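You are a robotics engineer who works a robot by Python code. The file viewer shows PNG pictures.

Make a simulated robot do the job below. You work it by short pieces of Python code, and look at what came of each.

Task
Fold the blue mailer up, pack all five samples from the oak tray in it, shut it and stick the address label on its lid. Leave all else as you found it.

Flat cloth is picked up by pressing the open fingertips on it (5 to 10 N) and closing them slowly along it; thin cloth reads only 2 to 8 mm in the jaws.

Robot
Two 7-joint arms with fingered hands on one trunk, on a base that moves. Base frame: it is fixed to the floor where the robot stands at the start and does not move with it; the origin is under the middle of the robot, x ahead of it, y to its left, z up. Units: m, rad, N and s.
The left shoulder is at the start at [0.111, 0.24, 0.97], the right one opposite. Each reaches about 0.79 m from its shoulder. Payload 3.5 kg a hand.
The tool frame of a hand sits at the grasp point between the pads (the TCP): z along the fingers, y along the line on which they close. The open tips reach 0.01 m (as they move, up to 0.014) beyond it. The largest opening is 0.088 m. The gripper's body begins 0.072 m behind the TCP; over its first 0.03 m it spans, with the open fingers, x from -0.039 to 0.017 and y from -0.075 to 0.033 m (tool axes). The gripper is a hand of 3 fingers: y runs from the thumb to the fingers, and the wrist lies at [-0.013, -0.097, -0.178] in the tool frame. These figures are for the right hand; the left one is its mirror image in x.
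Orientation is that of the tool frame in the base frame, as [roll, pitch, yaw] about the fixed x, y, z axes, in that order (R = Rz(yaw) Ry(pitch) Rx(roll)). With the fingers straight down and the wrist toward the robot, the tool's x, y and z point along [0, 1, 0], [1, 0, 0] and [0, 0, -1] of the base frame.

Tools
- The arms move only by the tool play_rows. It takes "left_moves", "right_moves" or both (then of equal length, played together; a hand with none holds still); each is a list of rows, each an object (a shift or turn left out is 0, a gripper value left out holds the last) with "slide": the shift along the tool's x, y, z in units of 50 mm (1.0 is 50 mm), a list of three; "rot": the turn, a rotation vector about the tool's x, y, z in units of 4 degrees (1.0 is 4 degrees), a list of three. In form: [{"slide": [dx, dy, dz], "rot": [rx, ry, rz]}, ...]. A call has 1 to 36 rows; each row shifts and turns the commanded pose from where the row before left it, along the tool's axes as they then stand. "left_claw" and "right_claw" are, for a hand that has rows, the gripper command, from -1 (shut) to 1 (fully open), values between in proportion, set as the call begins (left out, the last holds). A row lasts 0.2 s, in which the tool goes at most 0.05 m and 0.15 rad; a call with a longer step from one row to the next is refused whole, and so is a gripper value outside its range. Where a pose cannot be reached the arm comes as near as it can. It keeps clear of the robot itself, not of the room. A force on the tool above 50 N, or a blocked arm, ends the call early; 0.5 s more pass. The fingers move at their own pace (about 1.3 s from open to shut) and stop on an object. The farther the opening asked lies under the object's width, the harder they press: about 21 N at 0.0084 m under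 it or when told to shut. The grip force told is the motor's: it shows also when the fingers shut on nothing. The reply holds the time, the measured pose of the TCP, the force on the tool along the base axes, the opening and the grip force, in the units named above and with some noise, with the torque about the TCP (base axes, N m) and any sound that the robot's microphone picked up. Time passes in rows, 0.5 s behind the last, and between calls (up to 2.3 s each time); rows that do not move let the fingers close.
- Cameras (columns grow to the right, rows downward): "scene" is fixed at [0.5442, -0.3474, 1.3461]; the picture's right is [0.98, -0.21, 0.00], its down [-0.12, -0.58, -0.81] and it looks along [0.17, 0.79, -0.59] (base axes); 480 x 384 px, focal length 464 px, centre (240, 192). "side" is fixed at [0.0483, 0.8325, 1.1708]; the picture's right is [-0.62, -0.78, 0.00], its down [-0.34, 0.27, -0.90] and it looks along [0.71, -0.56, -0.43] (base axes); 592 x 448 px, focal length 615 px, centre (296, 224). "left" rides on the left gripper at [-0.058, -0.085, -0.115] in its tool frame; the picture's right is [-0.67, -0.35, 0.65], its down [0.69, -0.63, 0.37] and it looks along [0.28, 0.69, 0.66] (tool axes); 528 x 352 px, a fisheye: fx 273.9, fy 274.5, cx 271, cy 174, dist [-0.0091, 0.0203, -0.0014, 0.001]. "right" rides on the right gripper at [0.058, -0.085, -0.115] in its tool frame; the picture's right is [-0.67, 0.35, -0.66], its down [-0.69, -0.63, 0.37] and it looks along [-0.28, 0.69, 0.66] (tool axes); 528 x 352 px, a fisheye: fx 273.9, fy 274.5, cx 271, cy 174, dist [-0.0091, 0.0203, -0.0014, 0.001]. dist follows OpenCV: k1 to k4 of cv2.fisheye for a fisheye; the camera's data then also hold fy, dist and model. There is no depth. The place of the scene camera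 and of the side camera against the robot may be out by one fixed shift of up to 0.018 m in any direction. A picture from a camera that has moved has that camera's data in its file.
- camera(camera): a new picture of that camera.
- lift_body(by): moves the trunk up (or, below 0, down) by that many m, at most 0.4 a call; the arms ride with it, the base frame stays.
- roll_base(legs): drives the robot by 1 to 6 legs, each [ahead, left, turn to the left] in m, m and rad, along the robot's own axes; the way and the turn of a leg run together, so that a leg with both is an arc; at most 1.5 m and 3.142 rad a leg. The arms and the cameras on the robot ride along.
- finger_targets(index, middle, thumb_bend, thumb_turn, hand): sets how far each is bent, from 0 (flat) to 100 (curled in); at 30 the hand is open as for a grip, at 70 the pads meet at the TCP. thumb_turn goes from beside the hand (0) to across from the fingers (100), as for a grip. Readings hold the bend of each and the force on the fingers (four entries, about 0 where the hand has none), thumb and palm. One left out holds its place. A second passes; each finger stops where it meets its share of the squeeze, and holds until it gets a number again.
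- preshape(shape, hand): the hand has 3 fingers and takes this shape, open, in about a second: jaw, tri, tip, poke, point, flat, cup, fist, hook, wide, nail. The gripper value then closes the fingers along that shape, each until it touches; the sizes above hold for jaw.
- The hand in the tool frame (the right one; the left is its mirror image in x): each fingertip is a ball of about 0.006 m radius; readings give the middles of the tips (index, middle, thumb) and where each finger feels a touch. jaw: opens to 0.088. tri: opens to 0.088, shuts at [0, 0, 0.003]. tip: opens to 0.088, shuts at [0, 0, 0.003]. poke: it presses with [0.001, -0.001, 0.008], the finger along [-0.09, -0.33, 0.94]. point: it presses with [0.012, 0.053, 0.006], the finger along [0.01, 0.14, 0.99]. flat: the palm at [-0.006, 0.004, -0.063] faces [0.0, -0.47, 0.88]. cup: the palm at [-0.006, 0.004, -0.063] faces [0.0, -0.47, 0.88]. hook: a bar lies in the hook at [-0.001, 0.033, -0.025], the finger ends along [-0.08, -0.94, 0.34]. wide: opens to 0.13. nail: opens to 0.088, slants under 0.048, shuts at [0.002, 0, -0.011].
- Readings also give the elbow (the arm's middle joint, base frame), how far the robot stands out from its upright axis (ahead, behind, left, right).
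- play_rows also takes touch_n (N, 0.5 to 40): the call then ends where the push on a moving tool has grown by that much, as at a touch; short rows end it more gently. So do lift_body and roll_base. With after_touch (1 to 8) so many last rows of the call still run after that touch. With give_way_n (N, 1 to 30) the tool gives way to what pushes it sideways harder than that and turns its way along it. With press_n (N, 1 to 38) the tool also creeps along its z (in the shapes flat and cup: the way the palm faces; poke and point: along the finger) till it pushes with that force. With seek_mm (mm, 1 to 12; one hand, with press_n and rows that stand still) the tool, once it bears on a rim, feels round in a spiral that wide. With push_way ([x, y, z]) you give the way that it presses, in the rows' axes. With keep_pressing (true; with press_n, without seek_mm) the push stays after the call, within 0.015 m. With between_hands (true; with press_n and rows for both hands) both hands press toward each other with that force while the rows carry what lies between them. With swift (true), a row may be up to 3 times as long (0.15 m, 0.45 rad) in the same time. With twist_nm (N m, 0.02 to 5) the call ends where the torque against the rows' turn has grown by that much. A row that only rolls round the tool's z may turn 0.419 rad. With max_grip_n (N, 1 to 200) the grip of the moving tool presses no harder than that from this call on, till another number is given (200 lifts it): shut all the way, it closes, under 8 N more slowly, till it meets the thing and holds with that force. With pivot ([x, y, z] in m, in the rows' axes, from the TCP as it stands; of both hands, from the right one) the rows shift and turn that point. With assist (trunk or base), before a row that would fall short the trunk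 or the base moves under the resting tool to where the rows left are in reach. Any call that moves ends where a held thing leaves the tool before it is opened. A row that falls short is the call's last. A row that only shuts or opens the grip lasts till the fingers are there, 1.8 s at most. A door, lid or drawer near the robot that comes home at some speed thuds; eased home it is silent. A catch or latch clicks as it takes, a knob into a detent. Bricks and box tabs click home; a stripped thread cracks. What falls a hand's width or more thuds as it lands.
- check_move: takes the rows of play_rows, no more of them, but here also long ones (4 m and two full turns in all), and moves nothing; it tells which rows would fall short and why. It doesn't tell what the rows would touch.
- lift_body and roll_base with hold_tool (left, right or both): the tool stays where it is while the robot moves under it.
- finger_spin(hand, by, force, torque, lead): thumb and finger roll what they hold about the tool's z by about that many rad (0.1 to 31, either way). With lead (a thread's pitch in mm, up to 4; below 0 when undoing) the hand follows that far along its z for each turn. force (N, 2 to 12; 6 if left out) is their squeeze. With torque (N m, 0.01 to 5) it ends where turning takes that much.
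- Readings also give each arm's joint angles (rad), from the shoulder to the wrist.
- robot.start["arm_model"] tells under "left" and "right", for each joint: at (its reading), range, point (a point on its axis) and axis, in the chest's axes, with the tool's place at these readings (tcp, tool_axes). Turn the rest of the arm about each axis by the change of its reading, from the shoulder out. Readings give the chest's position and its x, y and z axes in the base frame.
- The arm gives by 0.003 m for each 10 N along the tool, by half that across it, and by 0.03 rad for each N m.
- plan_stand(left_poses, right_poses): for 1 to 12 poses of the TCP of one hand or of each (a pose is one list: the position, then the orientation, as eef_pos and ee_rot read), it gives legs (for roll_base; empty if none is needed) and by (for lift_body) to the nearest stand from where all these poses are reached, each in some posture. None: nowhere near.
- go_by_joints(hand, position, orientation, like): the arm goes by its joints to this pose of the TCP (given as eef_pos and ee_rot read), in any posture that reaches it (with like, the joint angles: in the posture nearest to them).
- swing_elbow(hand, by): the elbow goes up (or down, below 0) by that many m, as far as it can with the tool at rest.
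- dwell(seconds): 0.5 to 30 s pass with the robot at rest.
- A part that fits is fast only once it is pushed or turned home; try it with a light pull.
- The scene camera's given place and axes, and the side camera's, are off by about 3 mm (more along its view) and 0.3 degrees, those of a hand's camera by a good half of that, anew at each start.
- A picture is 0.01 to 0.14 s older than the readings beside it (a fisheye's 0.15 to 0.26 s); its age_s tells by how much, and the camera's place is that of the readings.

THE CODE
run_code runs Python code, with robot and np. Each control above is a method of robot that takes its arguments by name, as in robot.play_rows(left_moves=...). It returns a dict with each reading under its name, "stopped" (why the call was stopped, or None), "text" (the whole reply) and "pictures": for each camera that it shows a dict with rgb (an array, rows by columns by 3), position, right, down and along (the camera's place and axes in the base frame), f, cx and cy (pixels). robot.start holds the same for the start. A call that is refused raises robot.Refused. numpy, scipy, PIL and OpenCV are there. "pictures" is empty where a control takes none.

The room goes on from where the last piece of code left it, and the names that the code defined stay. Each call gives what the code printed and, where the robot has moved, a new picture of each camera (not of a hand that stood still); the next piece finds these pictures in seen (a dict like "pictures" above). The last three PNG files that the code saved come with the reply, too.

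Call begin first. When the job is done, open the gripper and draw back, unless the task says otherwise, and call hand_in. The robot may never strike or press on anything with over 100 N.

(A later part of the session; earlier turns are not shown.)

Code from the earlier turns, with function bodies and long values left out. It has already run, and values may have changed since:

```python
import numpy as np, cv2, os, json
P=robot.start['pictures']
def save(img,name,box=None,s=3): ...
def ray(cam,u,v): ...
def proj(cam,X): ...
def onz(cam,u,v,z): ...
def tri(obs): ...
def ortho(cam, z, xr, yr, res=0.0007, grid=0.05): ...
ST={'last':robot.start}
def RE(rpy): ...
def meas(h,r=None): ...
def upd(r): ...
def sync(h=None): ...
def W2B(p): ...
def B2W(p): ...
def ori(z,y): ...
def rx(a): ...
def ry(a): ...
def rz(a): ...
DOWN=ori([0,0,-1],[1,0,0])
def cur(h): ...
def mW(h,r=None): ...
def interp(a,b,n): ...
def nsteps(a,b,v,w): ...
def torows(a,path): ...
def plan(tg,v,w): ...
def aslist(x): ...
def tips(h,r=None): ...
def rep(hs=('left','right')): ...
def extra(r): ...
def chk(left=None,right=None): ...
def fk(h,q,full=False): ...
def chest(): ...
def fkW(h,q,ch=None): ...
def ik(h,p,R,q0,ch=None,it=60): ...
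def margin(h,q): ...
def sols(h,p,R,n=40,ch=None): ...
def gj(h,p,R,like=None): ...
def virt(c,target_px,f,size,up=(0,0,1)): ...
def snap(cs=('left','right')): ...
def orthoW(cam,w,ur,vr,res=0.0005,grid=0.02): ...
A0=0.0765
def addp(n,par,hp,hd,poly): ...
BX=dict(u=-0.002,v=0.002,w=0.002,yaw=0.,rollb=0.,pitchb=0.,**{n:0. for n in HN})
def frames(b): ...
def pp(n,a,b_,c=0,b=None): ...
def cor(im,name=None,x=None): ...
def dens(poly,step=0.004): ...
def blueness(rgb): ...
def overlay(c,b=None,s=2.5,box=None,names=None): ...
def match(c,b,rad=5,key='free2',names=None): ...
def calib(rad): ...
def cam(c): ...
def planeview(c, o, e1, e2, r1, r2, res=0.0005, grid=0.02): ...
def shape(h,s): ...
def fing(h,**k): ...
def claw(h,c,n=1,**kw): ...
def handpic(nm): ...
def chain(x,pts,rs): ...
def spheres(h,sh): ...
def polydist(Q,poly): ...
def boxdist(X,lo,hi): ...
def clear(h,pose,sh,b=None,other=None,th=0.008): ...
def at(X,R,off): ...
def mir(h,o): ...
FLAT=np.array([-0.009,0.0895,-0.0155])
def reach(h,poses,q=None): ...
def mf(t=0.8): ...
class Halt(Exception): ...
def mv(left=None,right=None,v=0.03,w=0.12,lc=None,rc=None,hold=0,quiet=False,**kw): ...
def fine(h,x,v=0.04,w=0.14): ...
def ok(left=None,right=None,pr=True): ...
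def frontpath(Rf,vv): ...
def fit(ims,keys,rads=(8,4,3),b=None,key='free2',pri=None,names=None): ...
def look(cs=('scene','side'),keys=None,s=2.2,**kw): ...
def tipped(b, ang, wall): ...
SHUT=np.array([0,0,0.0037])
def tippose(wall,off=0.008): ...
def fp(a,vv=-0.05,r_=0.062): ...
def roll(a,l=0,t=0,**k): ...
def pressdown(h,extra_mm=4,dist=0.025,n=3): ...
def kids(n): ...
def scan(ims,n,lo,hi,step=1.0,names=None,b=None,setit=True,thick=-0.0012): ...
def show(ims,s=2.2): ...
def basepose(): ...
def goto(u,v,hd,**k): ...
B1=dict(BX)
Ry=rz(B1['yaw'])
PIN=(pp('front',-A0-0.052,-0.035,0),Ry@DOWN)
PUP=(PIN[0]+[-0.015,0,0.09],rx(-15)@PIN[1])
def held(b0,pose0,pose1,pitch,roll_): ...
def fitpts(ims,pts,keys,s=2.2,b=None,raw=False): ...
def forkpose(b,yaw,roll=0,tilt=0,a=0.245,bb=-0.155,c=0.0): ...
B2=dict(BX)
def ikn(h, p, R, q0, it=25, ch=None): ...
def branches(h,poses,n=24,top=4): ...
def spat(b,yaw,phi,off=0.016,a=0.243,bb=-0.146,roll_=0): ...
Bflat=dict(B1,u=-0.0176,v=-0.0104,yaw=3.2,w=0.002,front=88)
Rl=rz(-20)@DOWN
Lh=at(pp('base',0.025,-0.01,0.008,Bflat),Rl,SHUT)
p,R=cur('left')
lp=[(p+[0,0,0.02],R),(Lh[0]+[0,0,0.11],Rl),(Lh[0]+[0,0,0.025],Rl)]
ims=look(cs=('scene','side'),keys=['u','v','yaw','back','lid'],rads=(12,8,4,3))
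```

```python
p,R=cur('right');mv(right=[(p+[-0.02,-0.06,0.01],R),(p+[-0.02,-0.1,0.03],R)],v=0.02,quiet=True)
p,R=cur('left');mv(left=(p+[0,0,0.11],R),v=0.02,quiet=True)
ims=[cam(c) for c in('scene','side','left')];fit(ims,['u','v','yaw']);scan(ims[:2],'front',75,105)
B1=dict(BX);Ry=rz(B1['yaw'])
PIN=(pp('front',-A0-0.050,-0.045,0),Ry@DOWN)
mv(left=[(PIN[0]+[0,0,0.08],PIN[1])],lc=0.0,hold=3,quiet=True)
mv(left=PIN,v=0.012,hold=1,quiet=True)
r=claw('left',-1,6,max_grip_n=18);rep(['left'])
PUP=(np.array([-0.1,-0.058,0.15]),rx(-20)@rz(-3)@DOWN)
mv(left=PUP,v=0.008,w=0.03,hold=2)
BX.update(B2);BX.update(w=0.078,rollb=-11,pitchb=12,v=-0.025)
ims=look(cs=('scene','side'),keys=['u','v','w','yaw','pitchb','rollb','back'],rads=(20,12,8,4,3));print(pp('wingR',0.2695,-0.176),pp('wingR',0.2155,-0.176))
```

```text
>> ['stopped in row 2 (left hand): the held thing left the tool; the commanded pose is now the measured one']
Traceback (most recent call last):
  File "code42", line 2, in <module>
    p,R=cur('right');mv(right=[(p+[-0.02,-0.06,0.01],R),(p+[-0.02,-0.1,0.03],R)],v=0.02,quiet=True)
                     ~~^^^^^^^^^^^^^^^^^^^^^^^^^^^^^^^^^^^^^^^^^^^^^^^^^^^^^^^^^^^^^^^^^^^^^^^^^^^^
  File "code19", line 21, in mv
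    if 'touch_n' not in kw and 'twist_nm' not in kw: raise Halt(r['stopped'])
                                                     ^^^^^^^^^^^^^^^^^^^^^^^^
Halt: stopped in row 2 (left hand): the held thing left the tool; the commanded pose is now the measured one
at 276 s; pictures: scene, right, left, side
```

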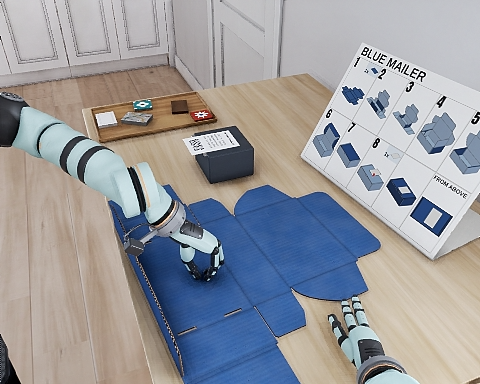

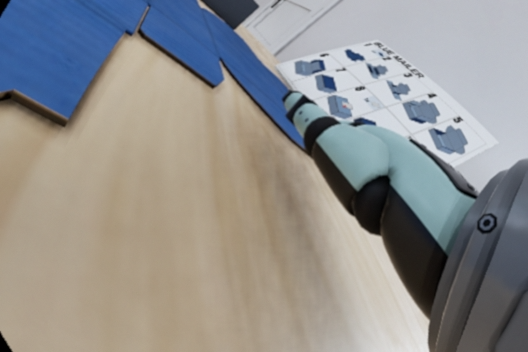

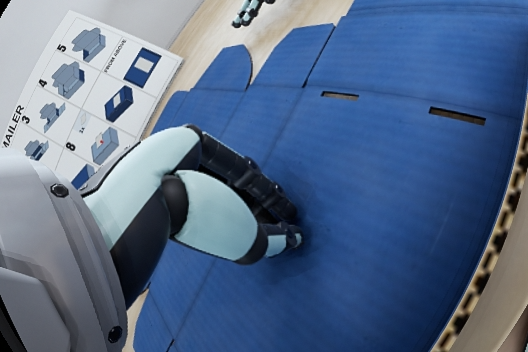

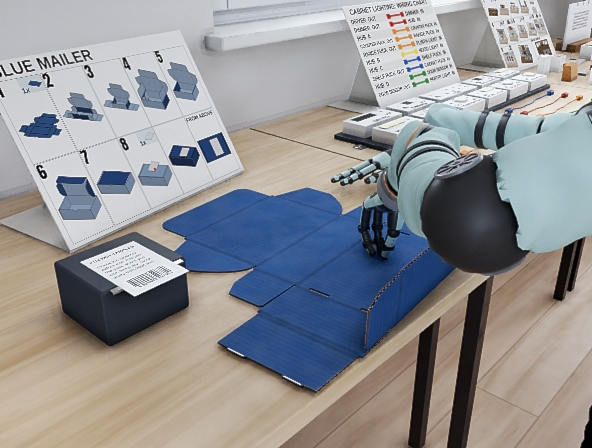

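```python
sync()
p,R=cur('left');mv(left=(p+[0,0,0.11],R),v=0.02,quiet=True)
p,R=cur('right');mv(right=[(p+[-0.02,-0.05,0.01],R),(p+[-0.02,-0.09,0.03],R)],v=0.02,quiet=True)
ims=[cam(c) for c in('scene','side','left')];fit(ims,['u','v','yaw']);scan(ims[:2],'front',75,105)
B1=dict(BX);Ry=rz(B1['yaw'])
PIN=(pp('front',-A0-0.050,-0.045,0),Ry@DOWN)
mv(left=[(PIN[0]+[0,0,0.08],PIN[1])],lc=0.0,hold=3,quiet=True)
mv(left=PIN,v=0.012,hold=1,quiet=True)
r=claw('left',-1,6,max_grip_n=18);rep(['left'])
PUP=(np.array([-0.1,-0.058,0.15]),rx(-20)@rz(-3)@DOWN)
mv(left=PUP,v=0.008,w=0.03,hold=2)
BX.update(B2);BX.update(w=0.078,rollb=-11,pitchb=12,v=-0.025)
ims=look(cs=('scene','side'),keys=['u','v','w','yaw','pitchb','rollb','back'],rads=(20,12,8,4,3));print(pp('wingR',0.2695,-0.176),pp('wingR',0.2155,-0.176))
```

```text
{'u': -0.0169, 'v': -0.0005, 'yaw': 5.7} med res 0.34 {'beL': 48, 'tuck': 177, 'lid': 10, 'outL': 5, 'outR': 9, 'inR': 98, 'feL': 9, 'inL': 105, 'wingR': 144, 'beR': 84, 'back': 3, 'spR': 5, 'front': 37, 'wingL': 127, 'feR': 23, 'spL': 2}
front best 90.0 per view [('scene', 91.0, 2965, 681), ('side', 90.0, 2691, 375)]
  l p [-0.088  -0.0521  0.0518] err [ 0.5  0.8 -0.2] rot err 0.3 F [ 0.7 -0.5  0.2] w 0.0 gf 18.4 ff [11.6, 5.2, 0.0, 0.0, 16.3, 0.1]
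  l p [-0.1028 -0.0573  0.1499] err [-2.8  0.7 -0.1] rot err 0.4 F [ 0.1  0.9 -0.9] w 0.0 gf 17.9 ff [11.6, 5.1, 0.1, 0.0, 16.7, 0.0]
{'u': -0.0315, 'v': -0.021, 'w': 0.0815, 'yaw': 1.4, 'pitchb': 10.7, 'rollb': -12.3, 'back': 0.5} med res 0.30 {'beL': 49, 'tuck': 154, 'lid': 7, 'outL': 5, 'outR': 4, 'inR': 57, 'inL': 100, 'wingR': 92, 'beR': 34, 'back': 2, 'spL': 2, 'spR': 1, 'wingL': 91}
[ 0.2452 -0.1851  0.0735] [ 0.1919 -0.1868  0.0816]
at 289 s; pictures: scene, right, left, side, a.png, b.png
```

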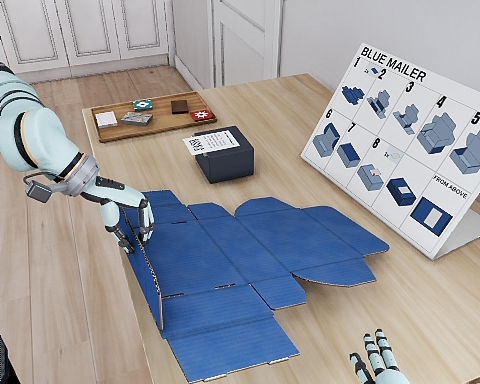

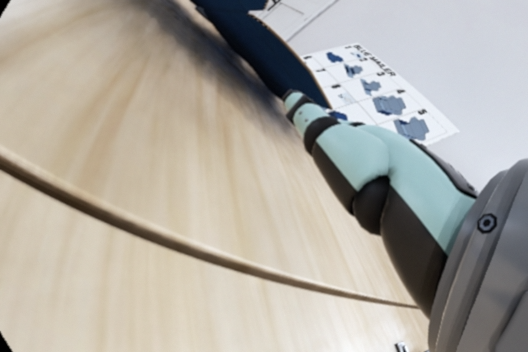

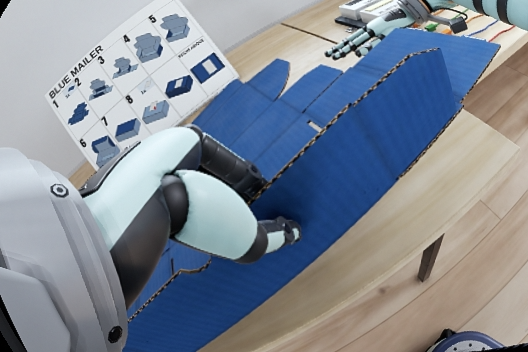

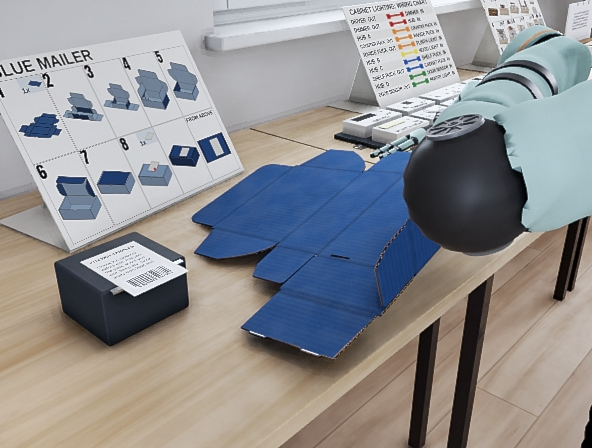

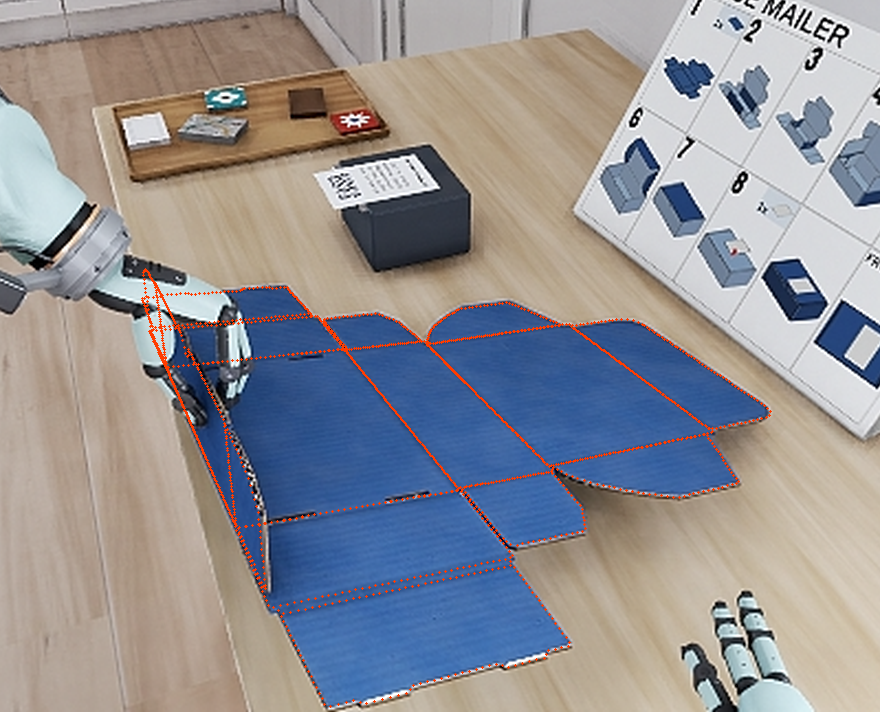

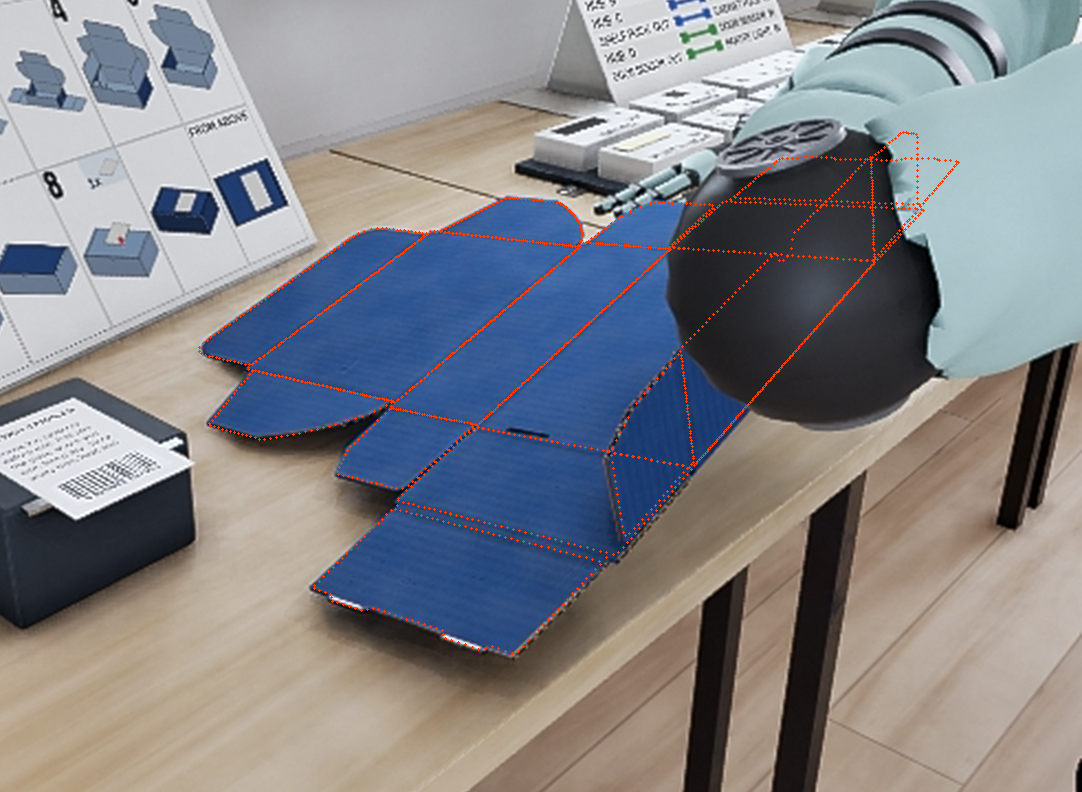

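```python
print('leg',B2W(onz(cor(P['right'],'right'),135,263,0)),B2W(onz(cor(P['left'],'left'),497,157,0)),basepose(),fkW('right',ST['last']['right_joint angles'])[2][1])
B2=dict(BX);Bflat=dict(B1,u=-0.026,v=-0.022,yaw=0,back=14,lid=4)
for yaw,tu,tv in[(66,.225,-.125),(72,.215,-.13),(76,.21,-.13)]:
    R=rz(yaw)@ry(-29)@DOWN;S0=at([tu,tv,0.043],R,FLAT);Spre=(S0[0]-0.1*(rz(yaw)@[1,0,0]),R)
    print(yaw,clear('right',S0,'flat',B2,th=0.025),clear('right',S0,'flat',Bflat,th=0.025),ok(right=[Spre,S0]))
```

```text
leg [-0.0273 -0.298  -0.72  ] [-0.0325 -0.3057 -0.72  ] (array([-0.4954, -0.1425]), np.float64(18.960340402384173)) [-0.3418 -0.3455  0.3824]
66 {'lid': ('middle', 10.9), 'wingR': ('middle', 8.1)} {'lid': ('index', -3.7), 'wingR': ('index', -7.6)} True
72 {'lid': ('middle', 14.1), 'wingR': ('middle', 10.3)} {'lid': ('index', -4.3), 'wingR': ('middle', -7.4)} True
76 {'lid': ('middle', 14.7), 'wingR': ('middle', 10.9)} {'lid': ('middle', -3.6), 'wingR': ('index', -6.7)} True
at 289 s; pictures: scene, side
```

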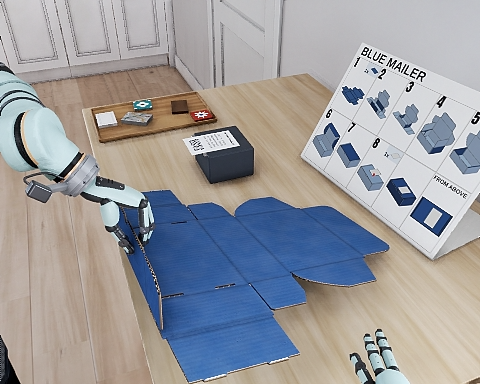

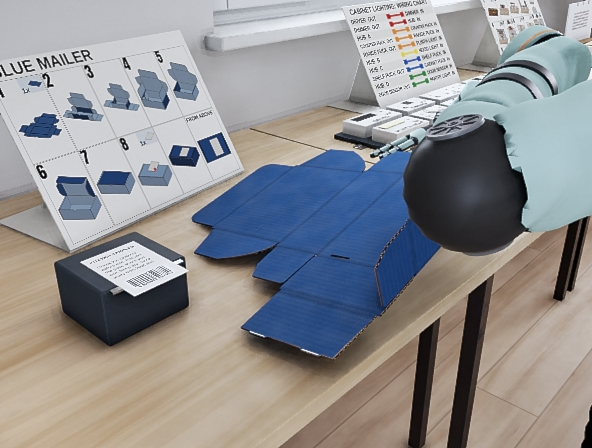

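```python
R=rz(74)@ry(-29)@DOWN;S0=at([0.222,-0.128,0.043],R,FLAT);Spre=(S0[0]-0.1*(rz(74)@[1,0,0]),R)
assert ok(right=[Spre,S0])
mv(right=[Spre],v=0.008,w=0.04,quiet=True);mv(right=[S0],v=0.005,touch_n=3)
Rl=rz(-3)@rx(-7.5)@DOWN
mv(left=([-0.1,-0.064,0.07],Rl),v=0.006,w=0.03,quiet=True)
mv(left=([-0.1,-0.064,0.048],Rl),v=0.002,touch_n=3.5)
claw('left',-0.3,6)
p,R=cur('left');mv(left=(p+[0,0,0.07],R),v=0.012)
shape('left','poke')
BX.update(Bflat);BX.update(pitchb=-8,w=0.012,back=4,lid=1)
ims=look(cs=('scene','side'),keys=['u','v','w','yaw','pitchb','rollb','back'],rads=(20,12,8,4,3));print(tips('right'),pp('wingR',0.2695,-0.176),pp('wingR',0.2155,-0.176))
```

```text
r p [ 0.1937 -0.1956 -0.013 ] err [-0.2 -2.1  0.9] rot err 0.3 F [ 0.1  0.1 -0.4] w 0.0002 gf 0.1 ff [0.1, 0.1, 0.1, 0.1, 0.0, 0.0]
  >> ["stopped in row 11 (left hand): the force on the tool changed by as much as was asked; the commanded pose now lies on the row's line, as far along as the tool got"]
  l p [-0.101  -0.0639  0.0503] err [-1.   0.1  2.3] rot err 0.3 F [ 0.8 -0.1  0.7] w 0.0 gf 18.3 ff [10.9, 5.8, 0.0, 0.0, 16.1, 0.0]
  l p [-0.1009 -0.0635  0.1221] err [0.2 0.4 1.8] rot err 0.1 F [0.7 0.3 0.5] w 0.0318 gf 0.2 ff [0.0, 0.1, 0.1, 0.0, 0.0, 0.0]
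{'u': -0.0196, 'v': -0.0177, 'w': 0.0259, 'yaw': -0.6, 'pitchb': -3.3, 'rollb': -4.5, 'back': 2.0} med res 0.44 {'beL': 43, 'tuck': 156, 'lid': 8, 'outL': 5, 'outR': 2, 'inR': 12, 'inL': 120, 'feR': 30, 'wingR': 71, 'beR': 47, 'back': 2, 'spL': 1, 'spR': 1, 'front': 24, 'wingL': 81}
[[ 0.2011 -0.1348  0.0412]
 [ 0.2221 -0.1316  0.0405]
 [ 0.1672 -0.1654  0.0446]] [ 0.2461 -0.1951  0.0637] [ 0.1925 -0.1948  0.0578]
at 308 s; pictures: scene, right, left, side, a.png, b.png
```

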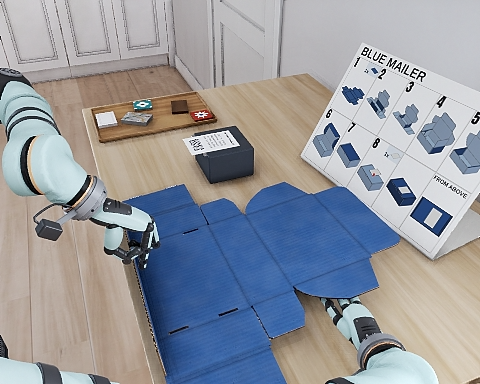

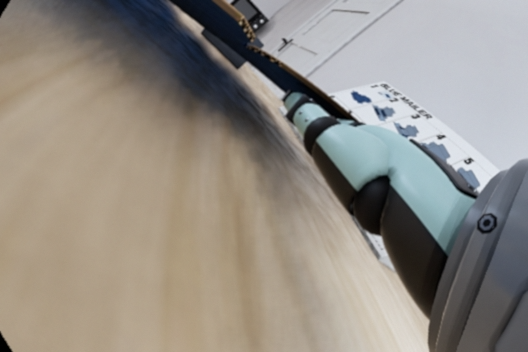

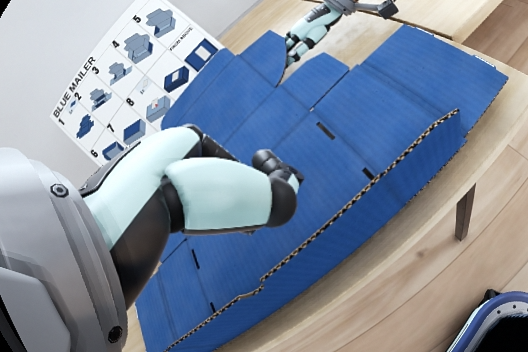

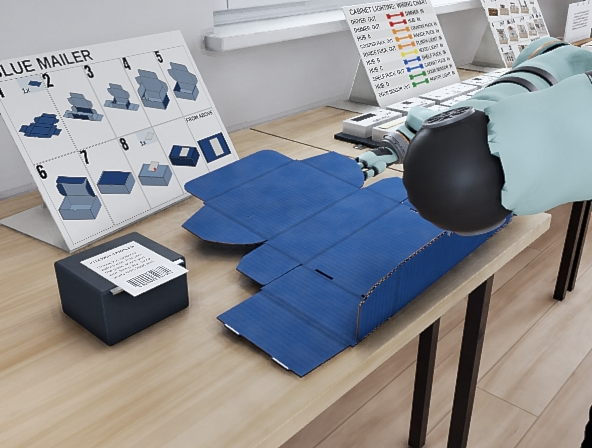

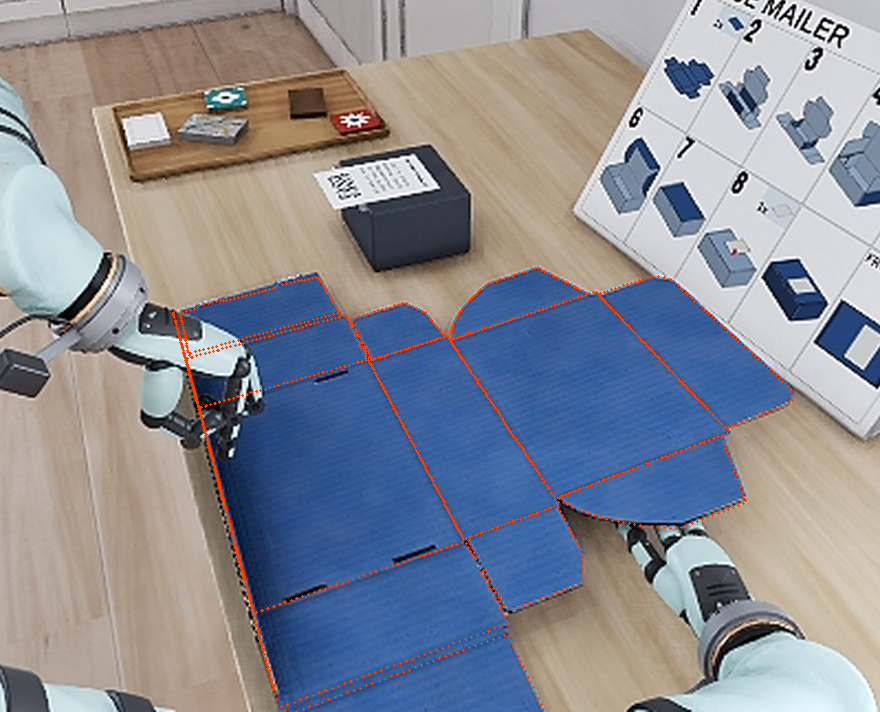

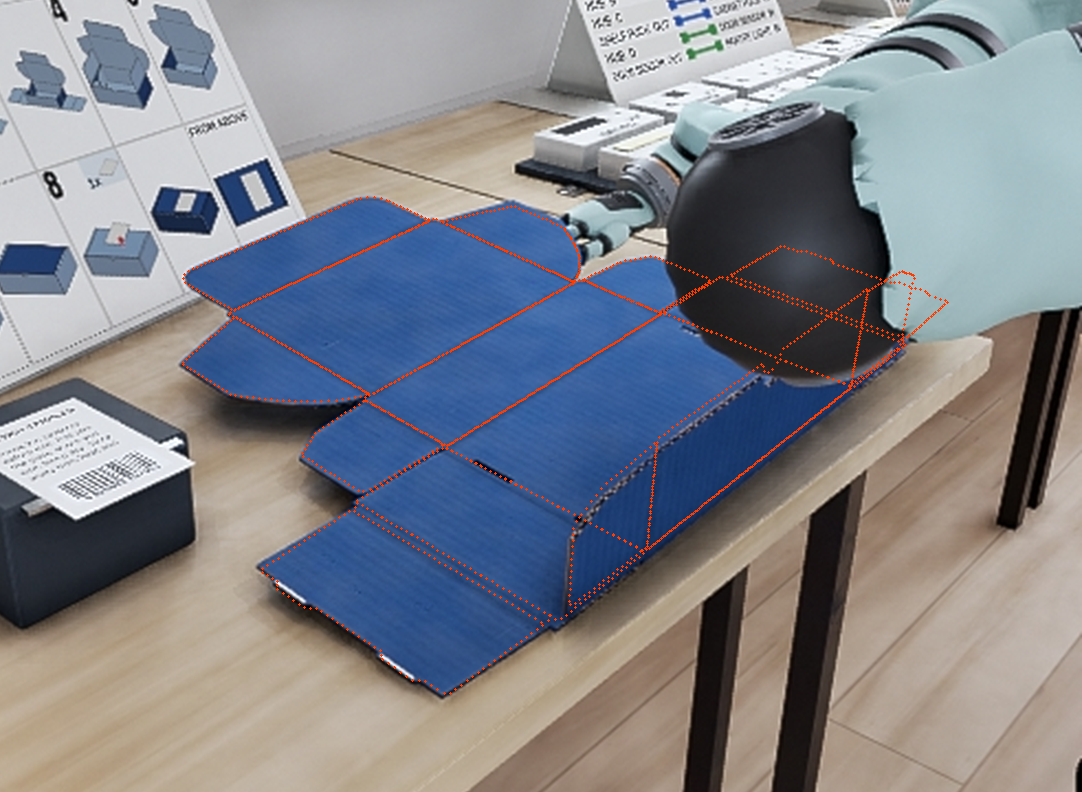

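```python
POKE=np.array([0.0024,0.001,0.0029])
Bflat=dict(B1,u=-0.0196,v=-0.0177,yaw=-0.6,back=16,lid=5)
Rl=rz(-25)@ry(-6)@DOWN;Lh=at(pp('base',0.03,-0.02,0.0075,Bflat),Rl,mir('left',POKE))
print(clear('left',Lh,'poke',dict(Bflat,back=85,lid=16),th=0.03))
p,R=cur('left')
lp=[(Lh[0]+[0,0,0.12],Rl),(Lh[0]+[0,0,0.04],Rl)]
assert ok(left=lp+[Lh])
mv(left=lp,v=0.02,quiet=True)
mv(left=(Lh[0]+[0,0,0.006],Rl),v=0.003);print(mf())
pressdown('left',5,n=4)
BX.update(Bflat)
ims=look(cs=('scene','side'),keys=['u','v','yaw','back','lid','wingR'],rads=(12,8,4,3));print(tips('right'),pp('wingR',0.2695,-0.176),pp('wingR',0.2155,-0.176),mf())
```

```text
{'base': ('index', 1.5), 'front': ('cam', 23.9), 'back': ('middle', 14.5), 'lid': ('middle', 19.0), 'table': ('index', 3.5)}
  l p [ 0.0111 -0.0356  0.0215] err [ 1.  -0.3  3.2] rot err 0.4 F [-0.8 -0.2  2.7] w 0.0001 gf 0.0 ff [3.2, 0.0, 0.0, 0.1, 0.0, 0.1]
{'left': array([-0.02,  0.18,  1.92]), 'right': array([ 0.69, -1.07, -1.4 ])}
  >> ["stopped in row 6 (left hand): the force on the tool changed by as much as was asked; the commanded pose now lies on the row's line, as far along as the tool got"]
press left [ 0.0109 -0.0354  0.0105] [-0.32  3.93 13.53] [13.7, 0.1, 0.1, 0.0, 0.0, 0.0]
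{'u': -0.0205, 'v': -0.0154, 'yaw': -0.2, 'back': 17.3, 'lid': 4.1, 'wingR': 14.1} med res 0.29 {'beL': 54, 'tuck': 125, 'lid': 10, 'outL': 6, 'outR': 3, 'inR': 5, 'inL': 101, 'wingR': 80, 'beR': 31, 'back': 2, 'spL': 3, 'spR': 1, 'front': 1, 'wingL': 96}
[[ 0.199  -0.1341  0.0401]
 [ 0.2199 -0.1314  0.0386]
 [ 0.1655 -0.165   0.0418]] [ 0.231  -0.1902  0.0823] [ 0.1808 -0.1901  0.0626] {'left': array([-1.84,  4.  , 13.7 ]), 'right': array([ 0.42, -1.01, -2.44])}
at 318 s; pictures: scene, left, side, a.png, b.png
```

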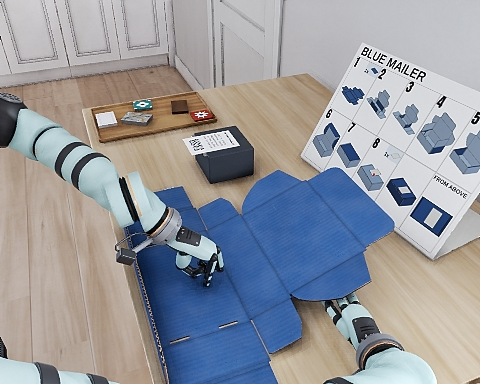

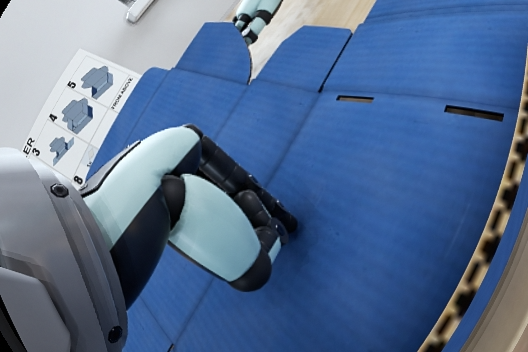

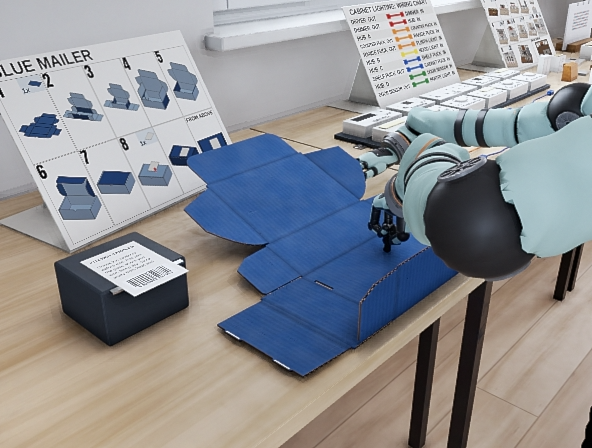

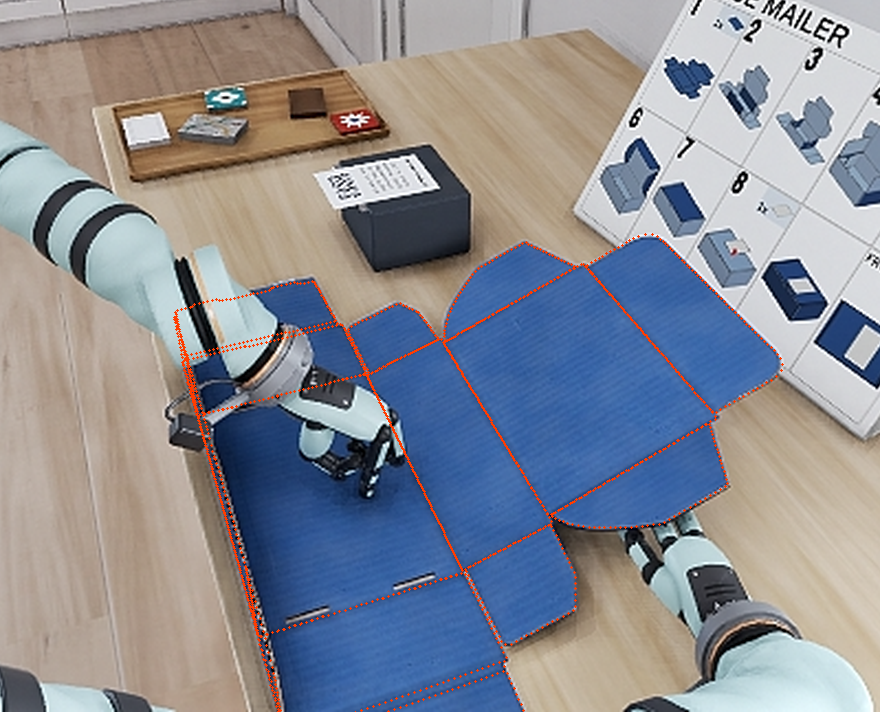

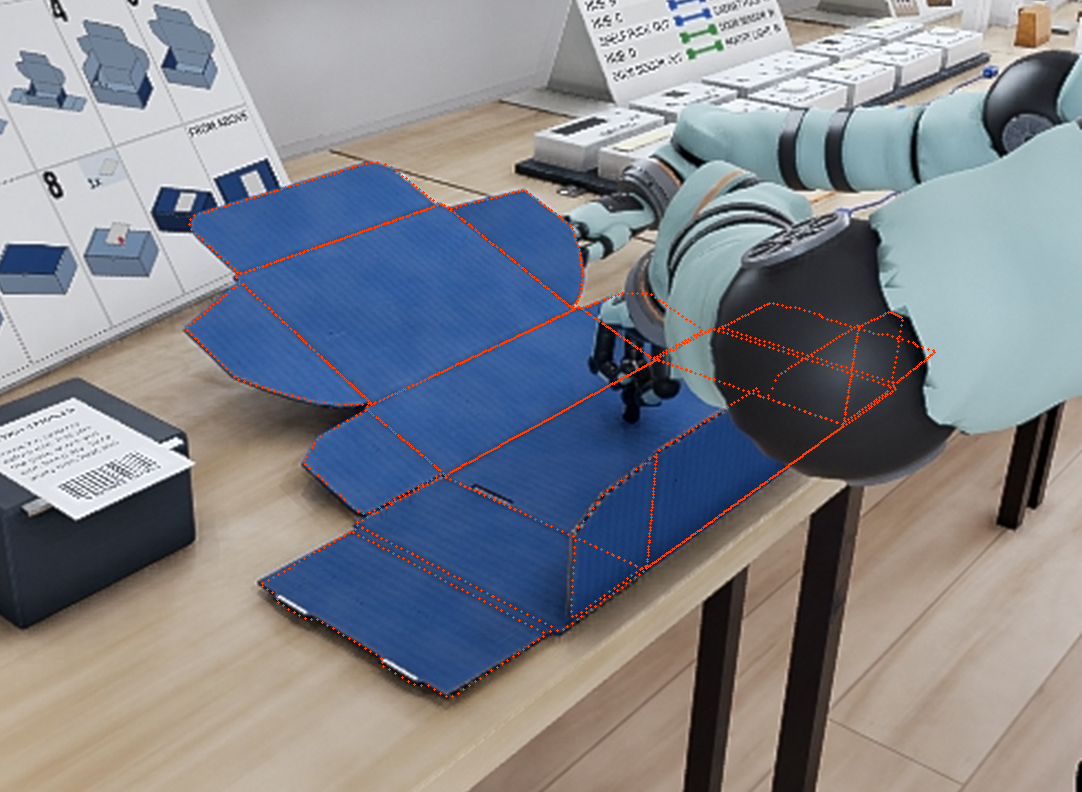

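```python
THB=np.array([0.0337,0.0471,-0.039])
def touchpose(h,sh,b,n,a,bb,R,off,side=-1,names=None,want=0.0):
    # tool point 'off' at panel point (a,bb), backed off along the normal till the hand just touches
    for c in np.arange(0.06,0.0,-0.001):
        po=at(pp(n,a,bb,side*c,b),R,off);cl=clear(h,po,sh,b,th=0.01)
        if any(v[1]<=want for k,v in cl.items() if k in(names or[n])): break
    return po
Bs=dict(BX)
sw=[(25,76,28),(35,80,26),(45,84,24),(55,88,22),(65,90,20),(75,90,20)]
ps=[]
for th,y,ph_ in sw:
    b=dict(Bs,back=th,lid=11,wingR=14);po=touchpose('right','flat',b,'wingR',0.235 if th>30 else 0.215,-0.14,rz(y)@ry(-ph_)@DOWN,THB);ps.append(po)
    print(th,po[0],clear('right',po,'flat',b,th=0.02),clear('left',cur('left'),'poke',b,th=0.02))
assert ok(right=ps)
for po in ps:
    mv(right=po,v=0.006,w=0.04,quiet=True);print(mf(0.5),ST['last']['right_finger forces'])
BX.update(back=75,lid=11)
ims=look(cs=('scene','side'),keys=['u','v','yaw','back','lid','wingR'],rads=(20,12,8,4,3))
```

```text
25 [ 0.2023 -0.1878  0.014 ] {'lid': ('index', 13.5), 'wingR': ('thumb', -0.1)} {'base': ('index', -2.7), 'front': ('cam', 19.7), 'table': ('index', -0.7)}
35 [ 0.2042 -0.1878  0.049 ] {'lid': ('index', 16.0), 'wingR': ('thumb', -0.2)} {'base': ('index', -2.7), 'front': ('cam', 19.7), 'table': ('index', -0.7)}
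45 [ 0.1864 -0.1876  0.0691] {'lid': ('index', 17.3), 'wingR': ('thumb', -0.2)} {'base': ('index', -2.7), 'front': ('cam', 19.7), 'table': ('index', -0.7)}
55 [ 0.1657 -0.1872  0.0857] {'lid': ('index', 17.3), 'wingR': ('thumb', -0.2)} {'base': ('index', -2.7), 'front': ('cam', 19.7), 'table': ('index', -0.7)}
65 [ 0.1417 -0.1878  0.0981] {'lid': ('index', 16.9), 'wingR': ('thumb', -0.3)} {'base': ('index', -2.7), 'front': ('cam', 19.7), 'table': ('index', -0.7)}
75 [ 0.1151 -0.1877  0.1049] {'lid': ('index', 16.3), 'wingR': ('thumb', -0.3)} {'base': ('index', -2.7), 'front': ('cam', 19.7), 'back': ('middle', 19.2), 'table': ('index', -0.7)}
{'left': array([-4.21,  3.82, 13.93]), 'right': array([ 0.32, -0.91, -2.56])} [0.0, 0.0, 0.1, 0.1, 2.5, 0.1]
{'left': array([-3.8 ,  3.67, 14.23]), 'right': array([ 1.3 , -0.47, -0.97])} [0.0, 0.1, 0.1, 0.0, 1.7, 0.0]
{'left': array([-3.57,  2.97, 14.2 ]), 'right': array([ 1.16,  0.1 , -0.89])} [0.0, 0.0, 0.1, 0.1, 1.7, 0.1]
{'left': array([-3.32,  3.36, 14.31]), 'right': array([ 1.51, -0.57, -0.13])} [0.0, 0.0, 0.1, 0.1, 1.8, 0.0]
{'left': array([-3.17,  3.01, 14.11]), 'right': array([ 1.48,  0.66, -0.67])} [0.0, 0.1, 0.0, 0.1, 1.5, 0.0]
{'left': array([-3.32,  2.99, 13.41]), 'right': array([ 1.42,  0.23, -0.14])} [0.0, 0.1, 0.0, 0.0, 1.2, 0.0]
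{'u': -0.0202, 'v': -0.0152, 'yaw': -0.2, 'back': 76.9, 'lid': 5.7, 'wingR': 7.1} med res 0.41 {'beL': 45, 'tuck': 152, 'lid': 8, 'outL': 6, 'outR': 3, 'inR': 5, 'inL': 99, 'wingR': 48, 'beR': 27, 'spR': 1, 'front': 1, 'wingL': 72, 'back': 1, 'spL': 2}
at 331 s; pictures: scene, right, side, a.png, b.png
```

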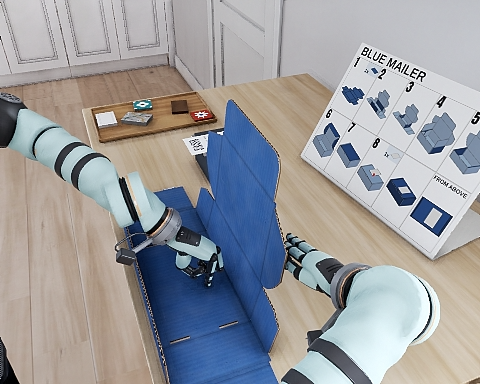

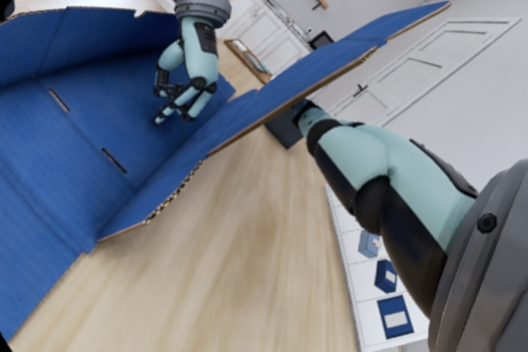

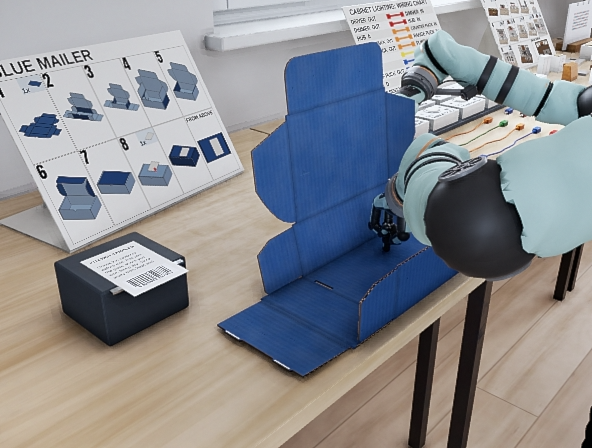

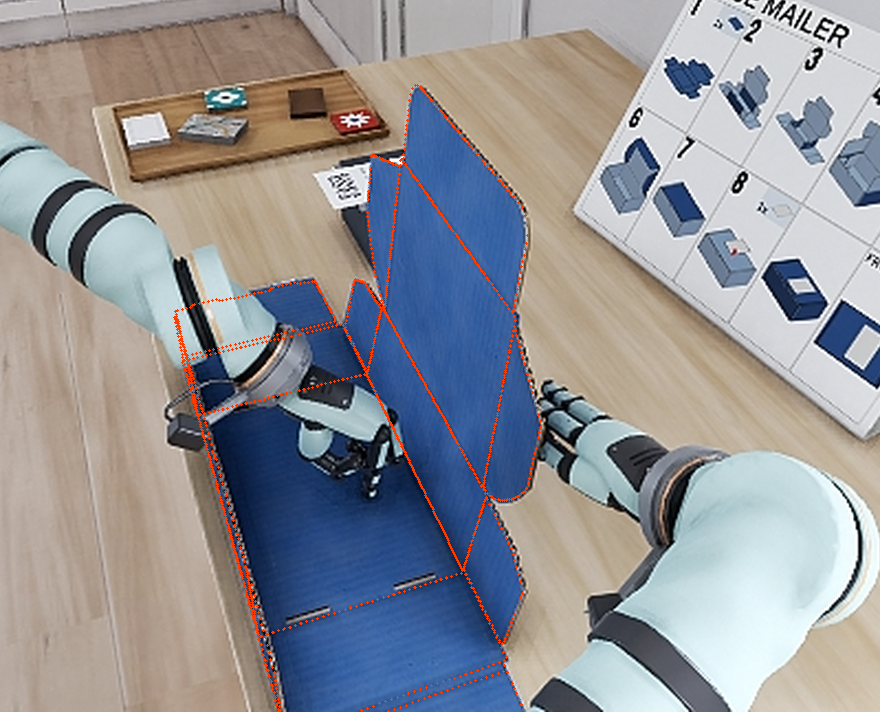

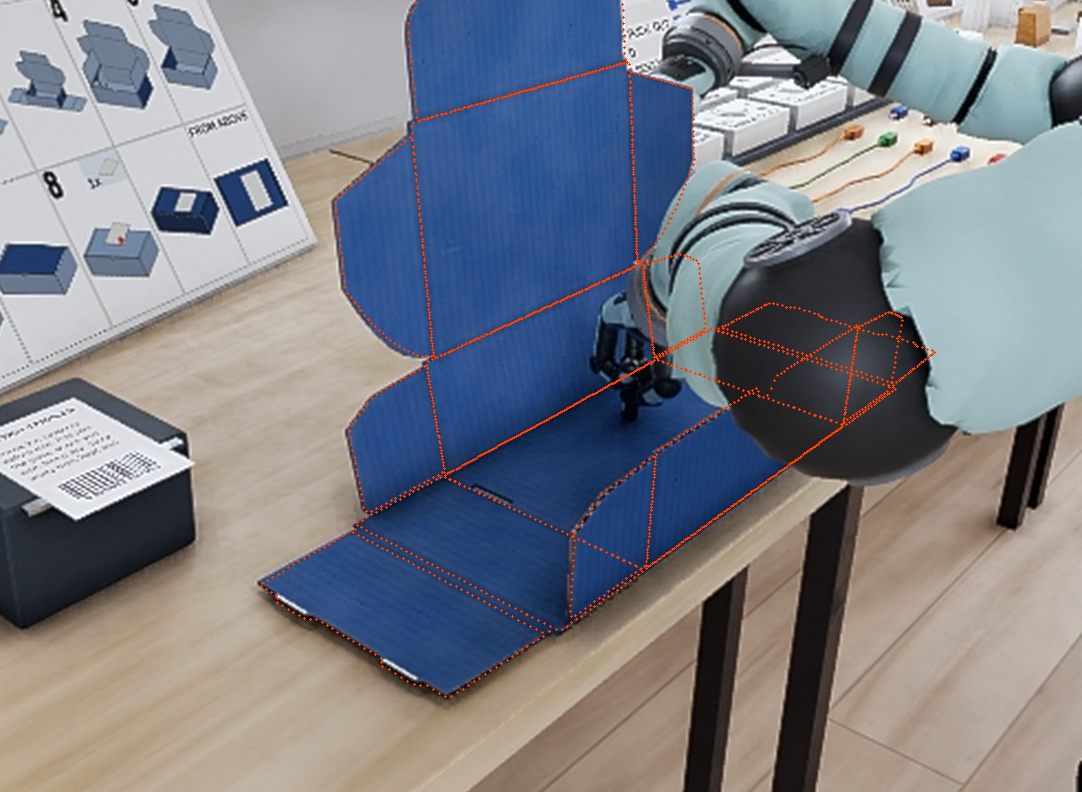

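```python
Bs=dict(BX)
b=dict(Bs,back=40,lid=0,wingR=0);pb=touchpose('right','flat',b,'wingR',0.235,-0.14,rz(84)@ry(-24)@DOWN,THB,want=3)
mv(right=[ps[4],ps[3],ps[2],pb],v=0.01,w=0.06)
bf=dict(Bs,back=124,lid=8,wingR=7);res=[]
for a in(-0.04,-0.03,-0.02,-0.01,0,0.015):
  for b_ in(0.0,0.05,0.105,0.14):
    for yaw in(-30,-50,-70,-90):
      for ph_ in(0,15,30):
        R=rz(yaw)@ry(-ph_)@DOWN;po=at(pp('base',a,b_,0.0075,Bs),R,mir('left',POKE));cl=clear('left',po,'poke',bf,th=0.05)
        m=min([v[1] for k,v in cl.items() if k not in('base','table','outL')]+[50]);res.append((m,a,b_,yaw,ph_))
for a in(-0.04,-0.03,-0.02,-0.01,0,0.015):
    print([x for b_ in(0.0,0.05,0.105,0.14) for x in sorted([r_ for r_ in res if r_[1]==a and r_[2]==b_])[-1:]])
```

```text
r p [ 0.2161 -0.1884  0.0391] err [ 1.2 -2.  -1.6] rot err 0.5 F [ 0.6 -0.4  0.3] w 0.0 gf 0.1 ff [0.0, 0.1, 0.1, 0.1, 0.0, 0.0]
[(-4.8, -0.04, 0.0, -50, 15), (-4.8, -0.04, 0.05, -50, 15), (15.2, -0.04, 0.105, -90, 30), (17.7, -0.04, 0.14, -90, 30)]
[(-4.3, -0.03, 0.0, -50, 15), (2.8, -0.03, 0.05, -50, 15), (13.9, -0.03, 0.105, -90, 30), (13.9, -0.03, 0.14, -90, 30)]
[(2.3, -0.02, 0.0, -30, 15), (2.3, -0.02, 0.05, -30, 15), (10.8, -0.02, 0.105, -70, 30), (10.8, -0.02, 0.14, -70, 30)]
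[(0.1, -0.01, 0.0, -30, 15), (0.1, -0.01, 0.05, -30, 15), (3.4, -0.01, 0.105, -70, 30), (8.1, -0.01, 0.14, -50, 30)]
[(-7.4, 0, 0.0, -30, 15), (-7.4, 0, 0.05, -30, 15), (-2.1, 0, 0.105, -50, 30), (1.3, 0, 0.14, -50, 30)]
[(-13.0, 0.015, 0.0, -50, 30), (-10.2, 0.015, 0.05, -50, 30), (-8.2, 0.015, 0.105, -90, 30), (-3.3, 0.015, 0.14, -70, 30)]
at 335 s; pictures: scene, right, side
```

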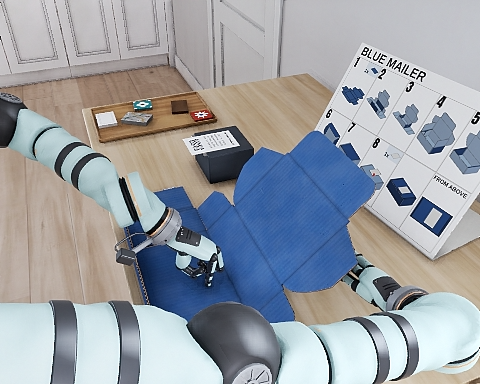

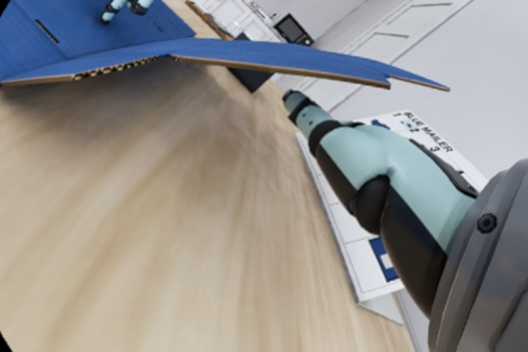

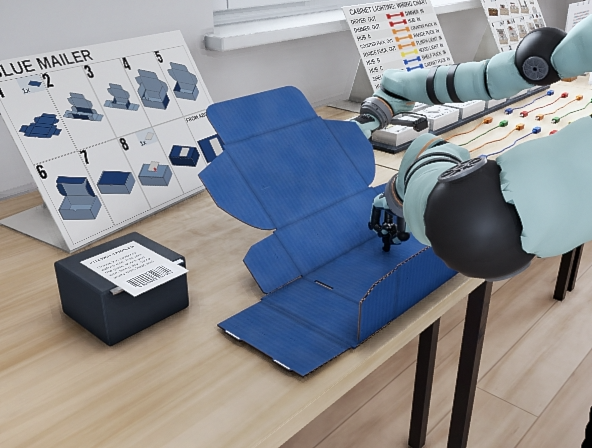

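```python
res=[]
for a in(-0.02,-0.01,0,0.015):
  for b_ in(0.0,0.03,0.06):
    for yaw in(-60,-75,-90):
      for ph_ in(-10,0,10,15):
        R=rz(yaw)@ry(-ph_)@DOWN;po=at(pp('base',a,b_,0.0075,Bs),R,mir('left',FLAT));cl=clear('left',po,'flat',bf,th=0.05)
        m=min([(v[1],k,v[0]) for k,v in cl.items() if k not in('base','table','outL')]+[(50,'','')]);res.append((m,a,b_,yaw,ph_))
for a in(-0.02,-0.01,0,0.015):
    print([x for b_ in(0.0,0.03,0.06) for x in sorted([r_ for r_ in res if r_[1]==a and r_[2]==b_])[-1:]])
print(fkW('left',ST['last']['left_joint angles'])[2][1])
```

```text
[((-11.6, 'feL', 'palm'), -0.02, 0.0, -75, 10), ((4.2, 'wingL', 'ring'), -0.02, 0.03, -90, 15), ((7.3, 'front', 'thumb'), -0.02, 0.06, -90, 15)]
[((-11.0, 'feL', 'ring'), -0.01, 0.0, -75, 15), ((1.9, 'wingL', 'ring'), -0.01, 0.03, -90, 15), ((17.3, 'front', 'thumb'), -0.01, 0.06, -90, 15)]
[((-2.3, 'wingL', 'wrist'), 0, 0.0, -75, 15), ((1.3, 'wingL', 'ring'), 0, 0.03, -75, 10), ((23.4, 'spL', 'thumb'), 0, 0.06, -90, 15)]
[((-11.1, 'wingL', 'wrist'), 0.015, 0.0, -75, 15), ((5.3, 'wingL', 'ring'), 0.015, 0.03, -75, 15), ((22.6, 'wingL', 'ring'), 0.015, 0.06, -75, 15)]
[-0.4895  0.1086  0.3916]
at 335 s; pictures: none, as the robot has not moved
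```

```python
p,R=cur('left');mv(left=[(p+[-0.005,0,0.03],R),(p+[-0.04,0.05,0.13],R)],v=0.015,quiet=True)
Rl=rz(-80)@ry(-10)@DOWN;Lh=at(pp('base',0.005,0.055,0.0075,Bs),Rl,mir('left',FLAT))
lp=[(Lh[0]+[-0.03,0.03,0.17],Rl),(Lh[0]+[0,0,0.1],Rl),(Lh[0]+[0,0,0.012],Rl)]
assert ok(left=lp+[Lh])
mv(left=lp[0],quiet=True);shape('left','flat');mv(left=lp[1:],v=0.015)
pressdown('left',7,n=4)
BX.update(back=45,lid=0,wingR=0)
ims=look(cs=('scene','side'),keys=['u','v','yaw','back','lid','wingR'],rads=(20,12,8,4,3));print(tips('left'))
```

```text
l p [-0.0361  0.1242 -0.0111] err [ 2.6  1.8 -1.8] rot err 0.4 F [-0.2  0.5  0.4] w 0.0804 gf 0.1 ff [0.1, 0.0, 0.1, 0.1, 0.1, 0.0]
  >> ["stopped in row 8 (left hand): the force on the tool changed by as much as was asked; the commanded pose now lies on the row's line, as far along as the tool got"]
press left [-0.0365  0.1223 -0.0302] [0.32 1.45 9.67] [1.4, 8.2, 0.0, 0.0, 0.1, 0.0]
{'u': -0.0201, 'v': -0.0159, 'yaw': -0.2, 'back': 42.2, 'lid': 0.4, 'wingR': 2.4} med res 0.41 {'beL': 26, 'tuck': 109, 'lid': 12, 'outL': 4, 'feL': 13, 'inL': 125, 'wingR': 78, 'beR': 42, 'back': 2, 'spL': 3, 'front': 2, 'wingL': 70, 'inR': 32, 'outR': 3, 'feR': 1, 'spR': 1}
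[[-0.0317  0.046   0.0055]
 [-0.0107  0.0392  0.0049]
 [-0.0616  0.0793  0.0176]]
at 348 s; pictures: scene, left, side, a.png, b.png
```

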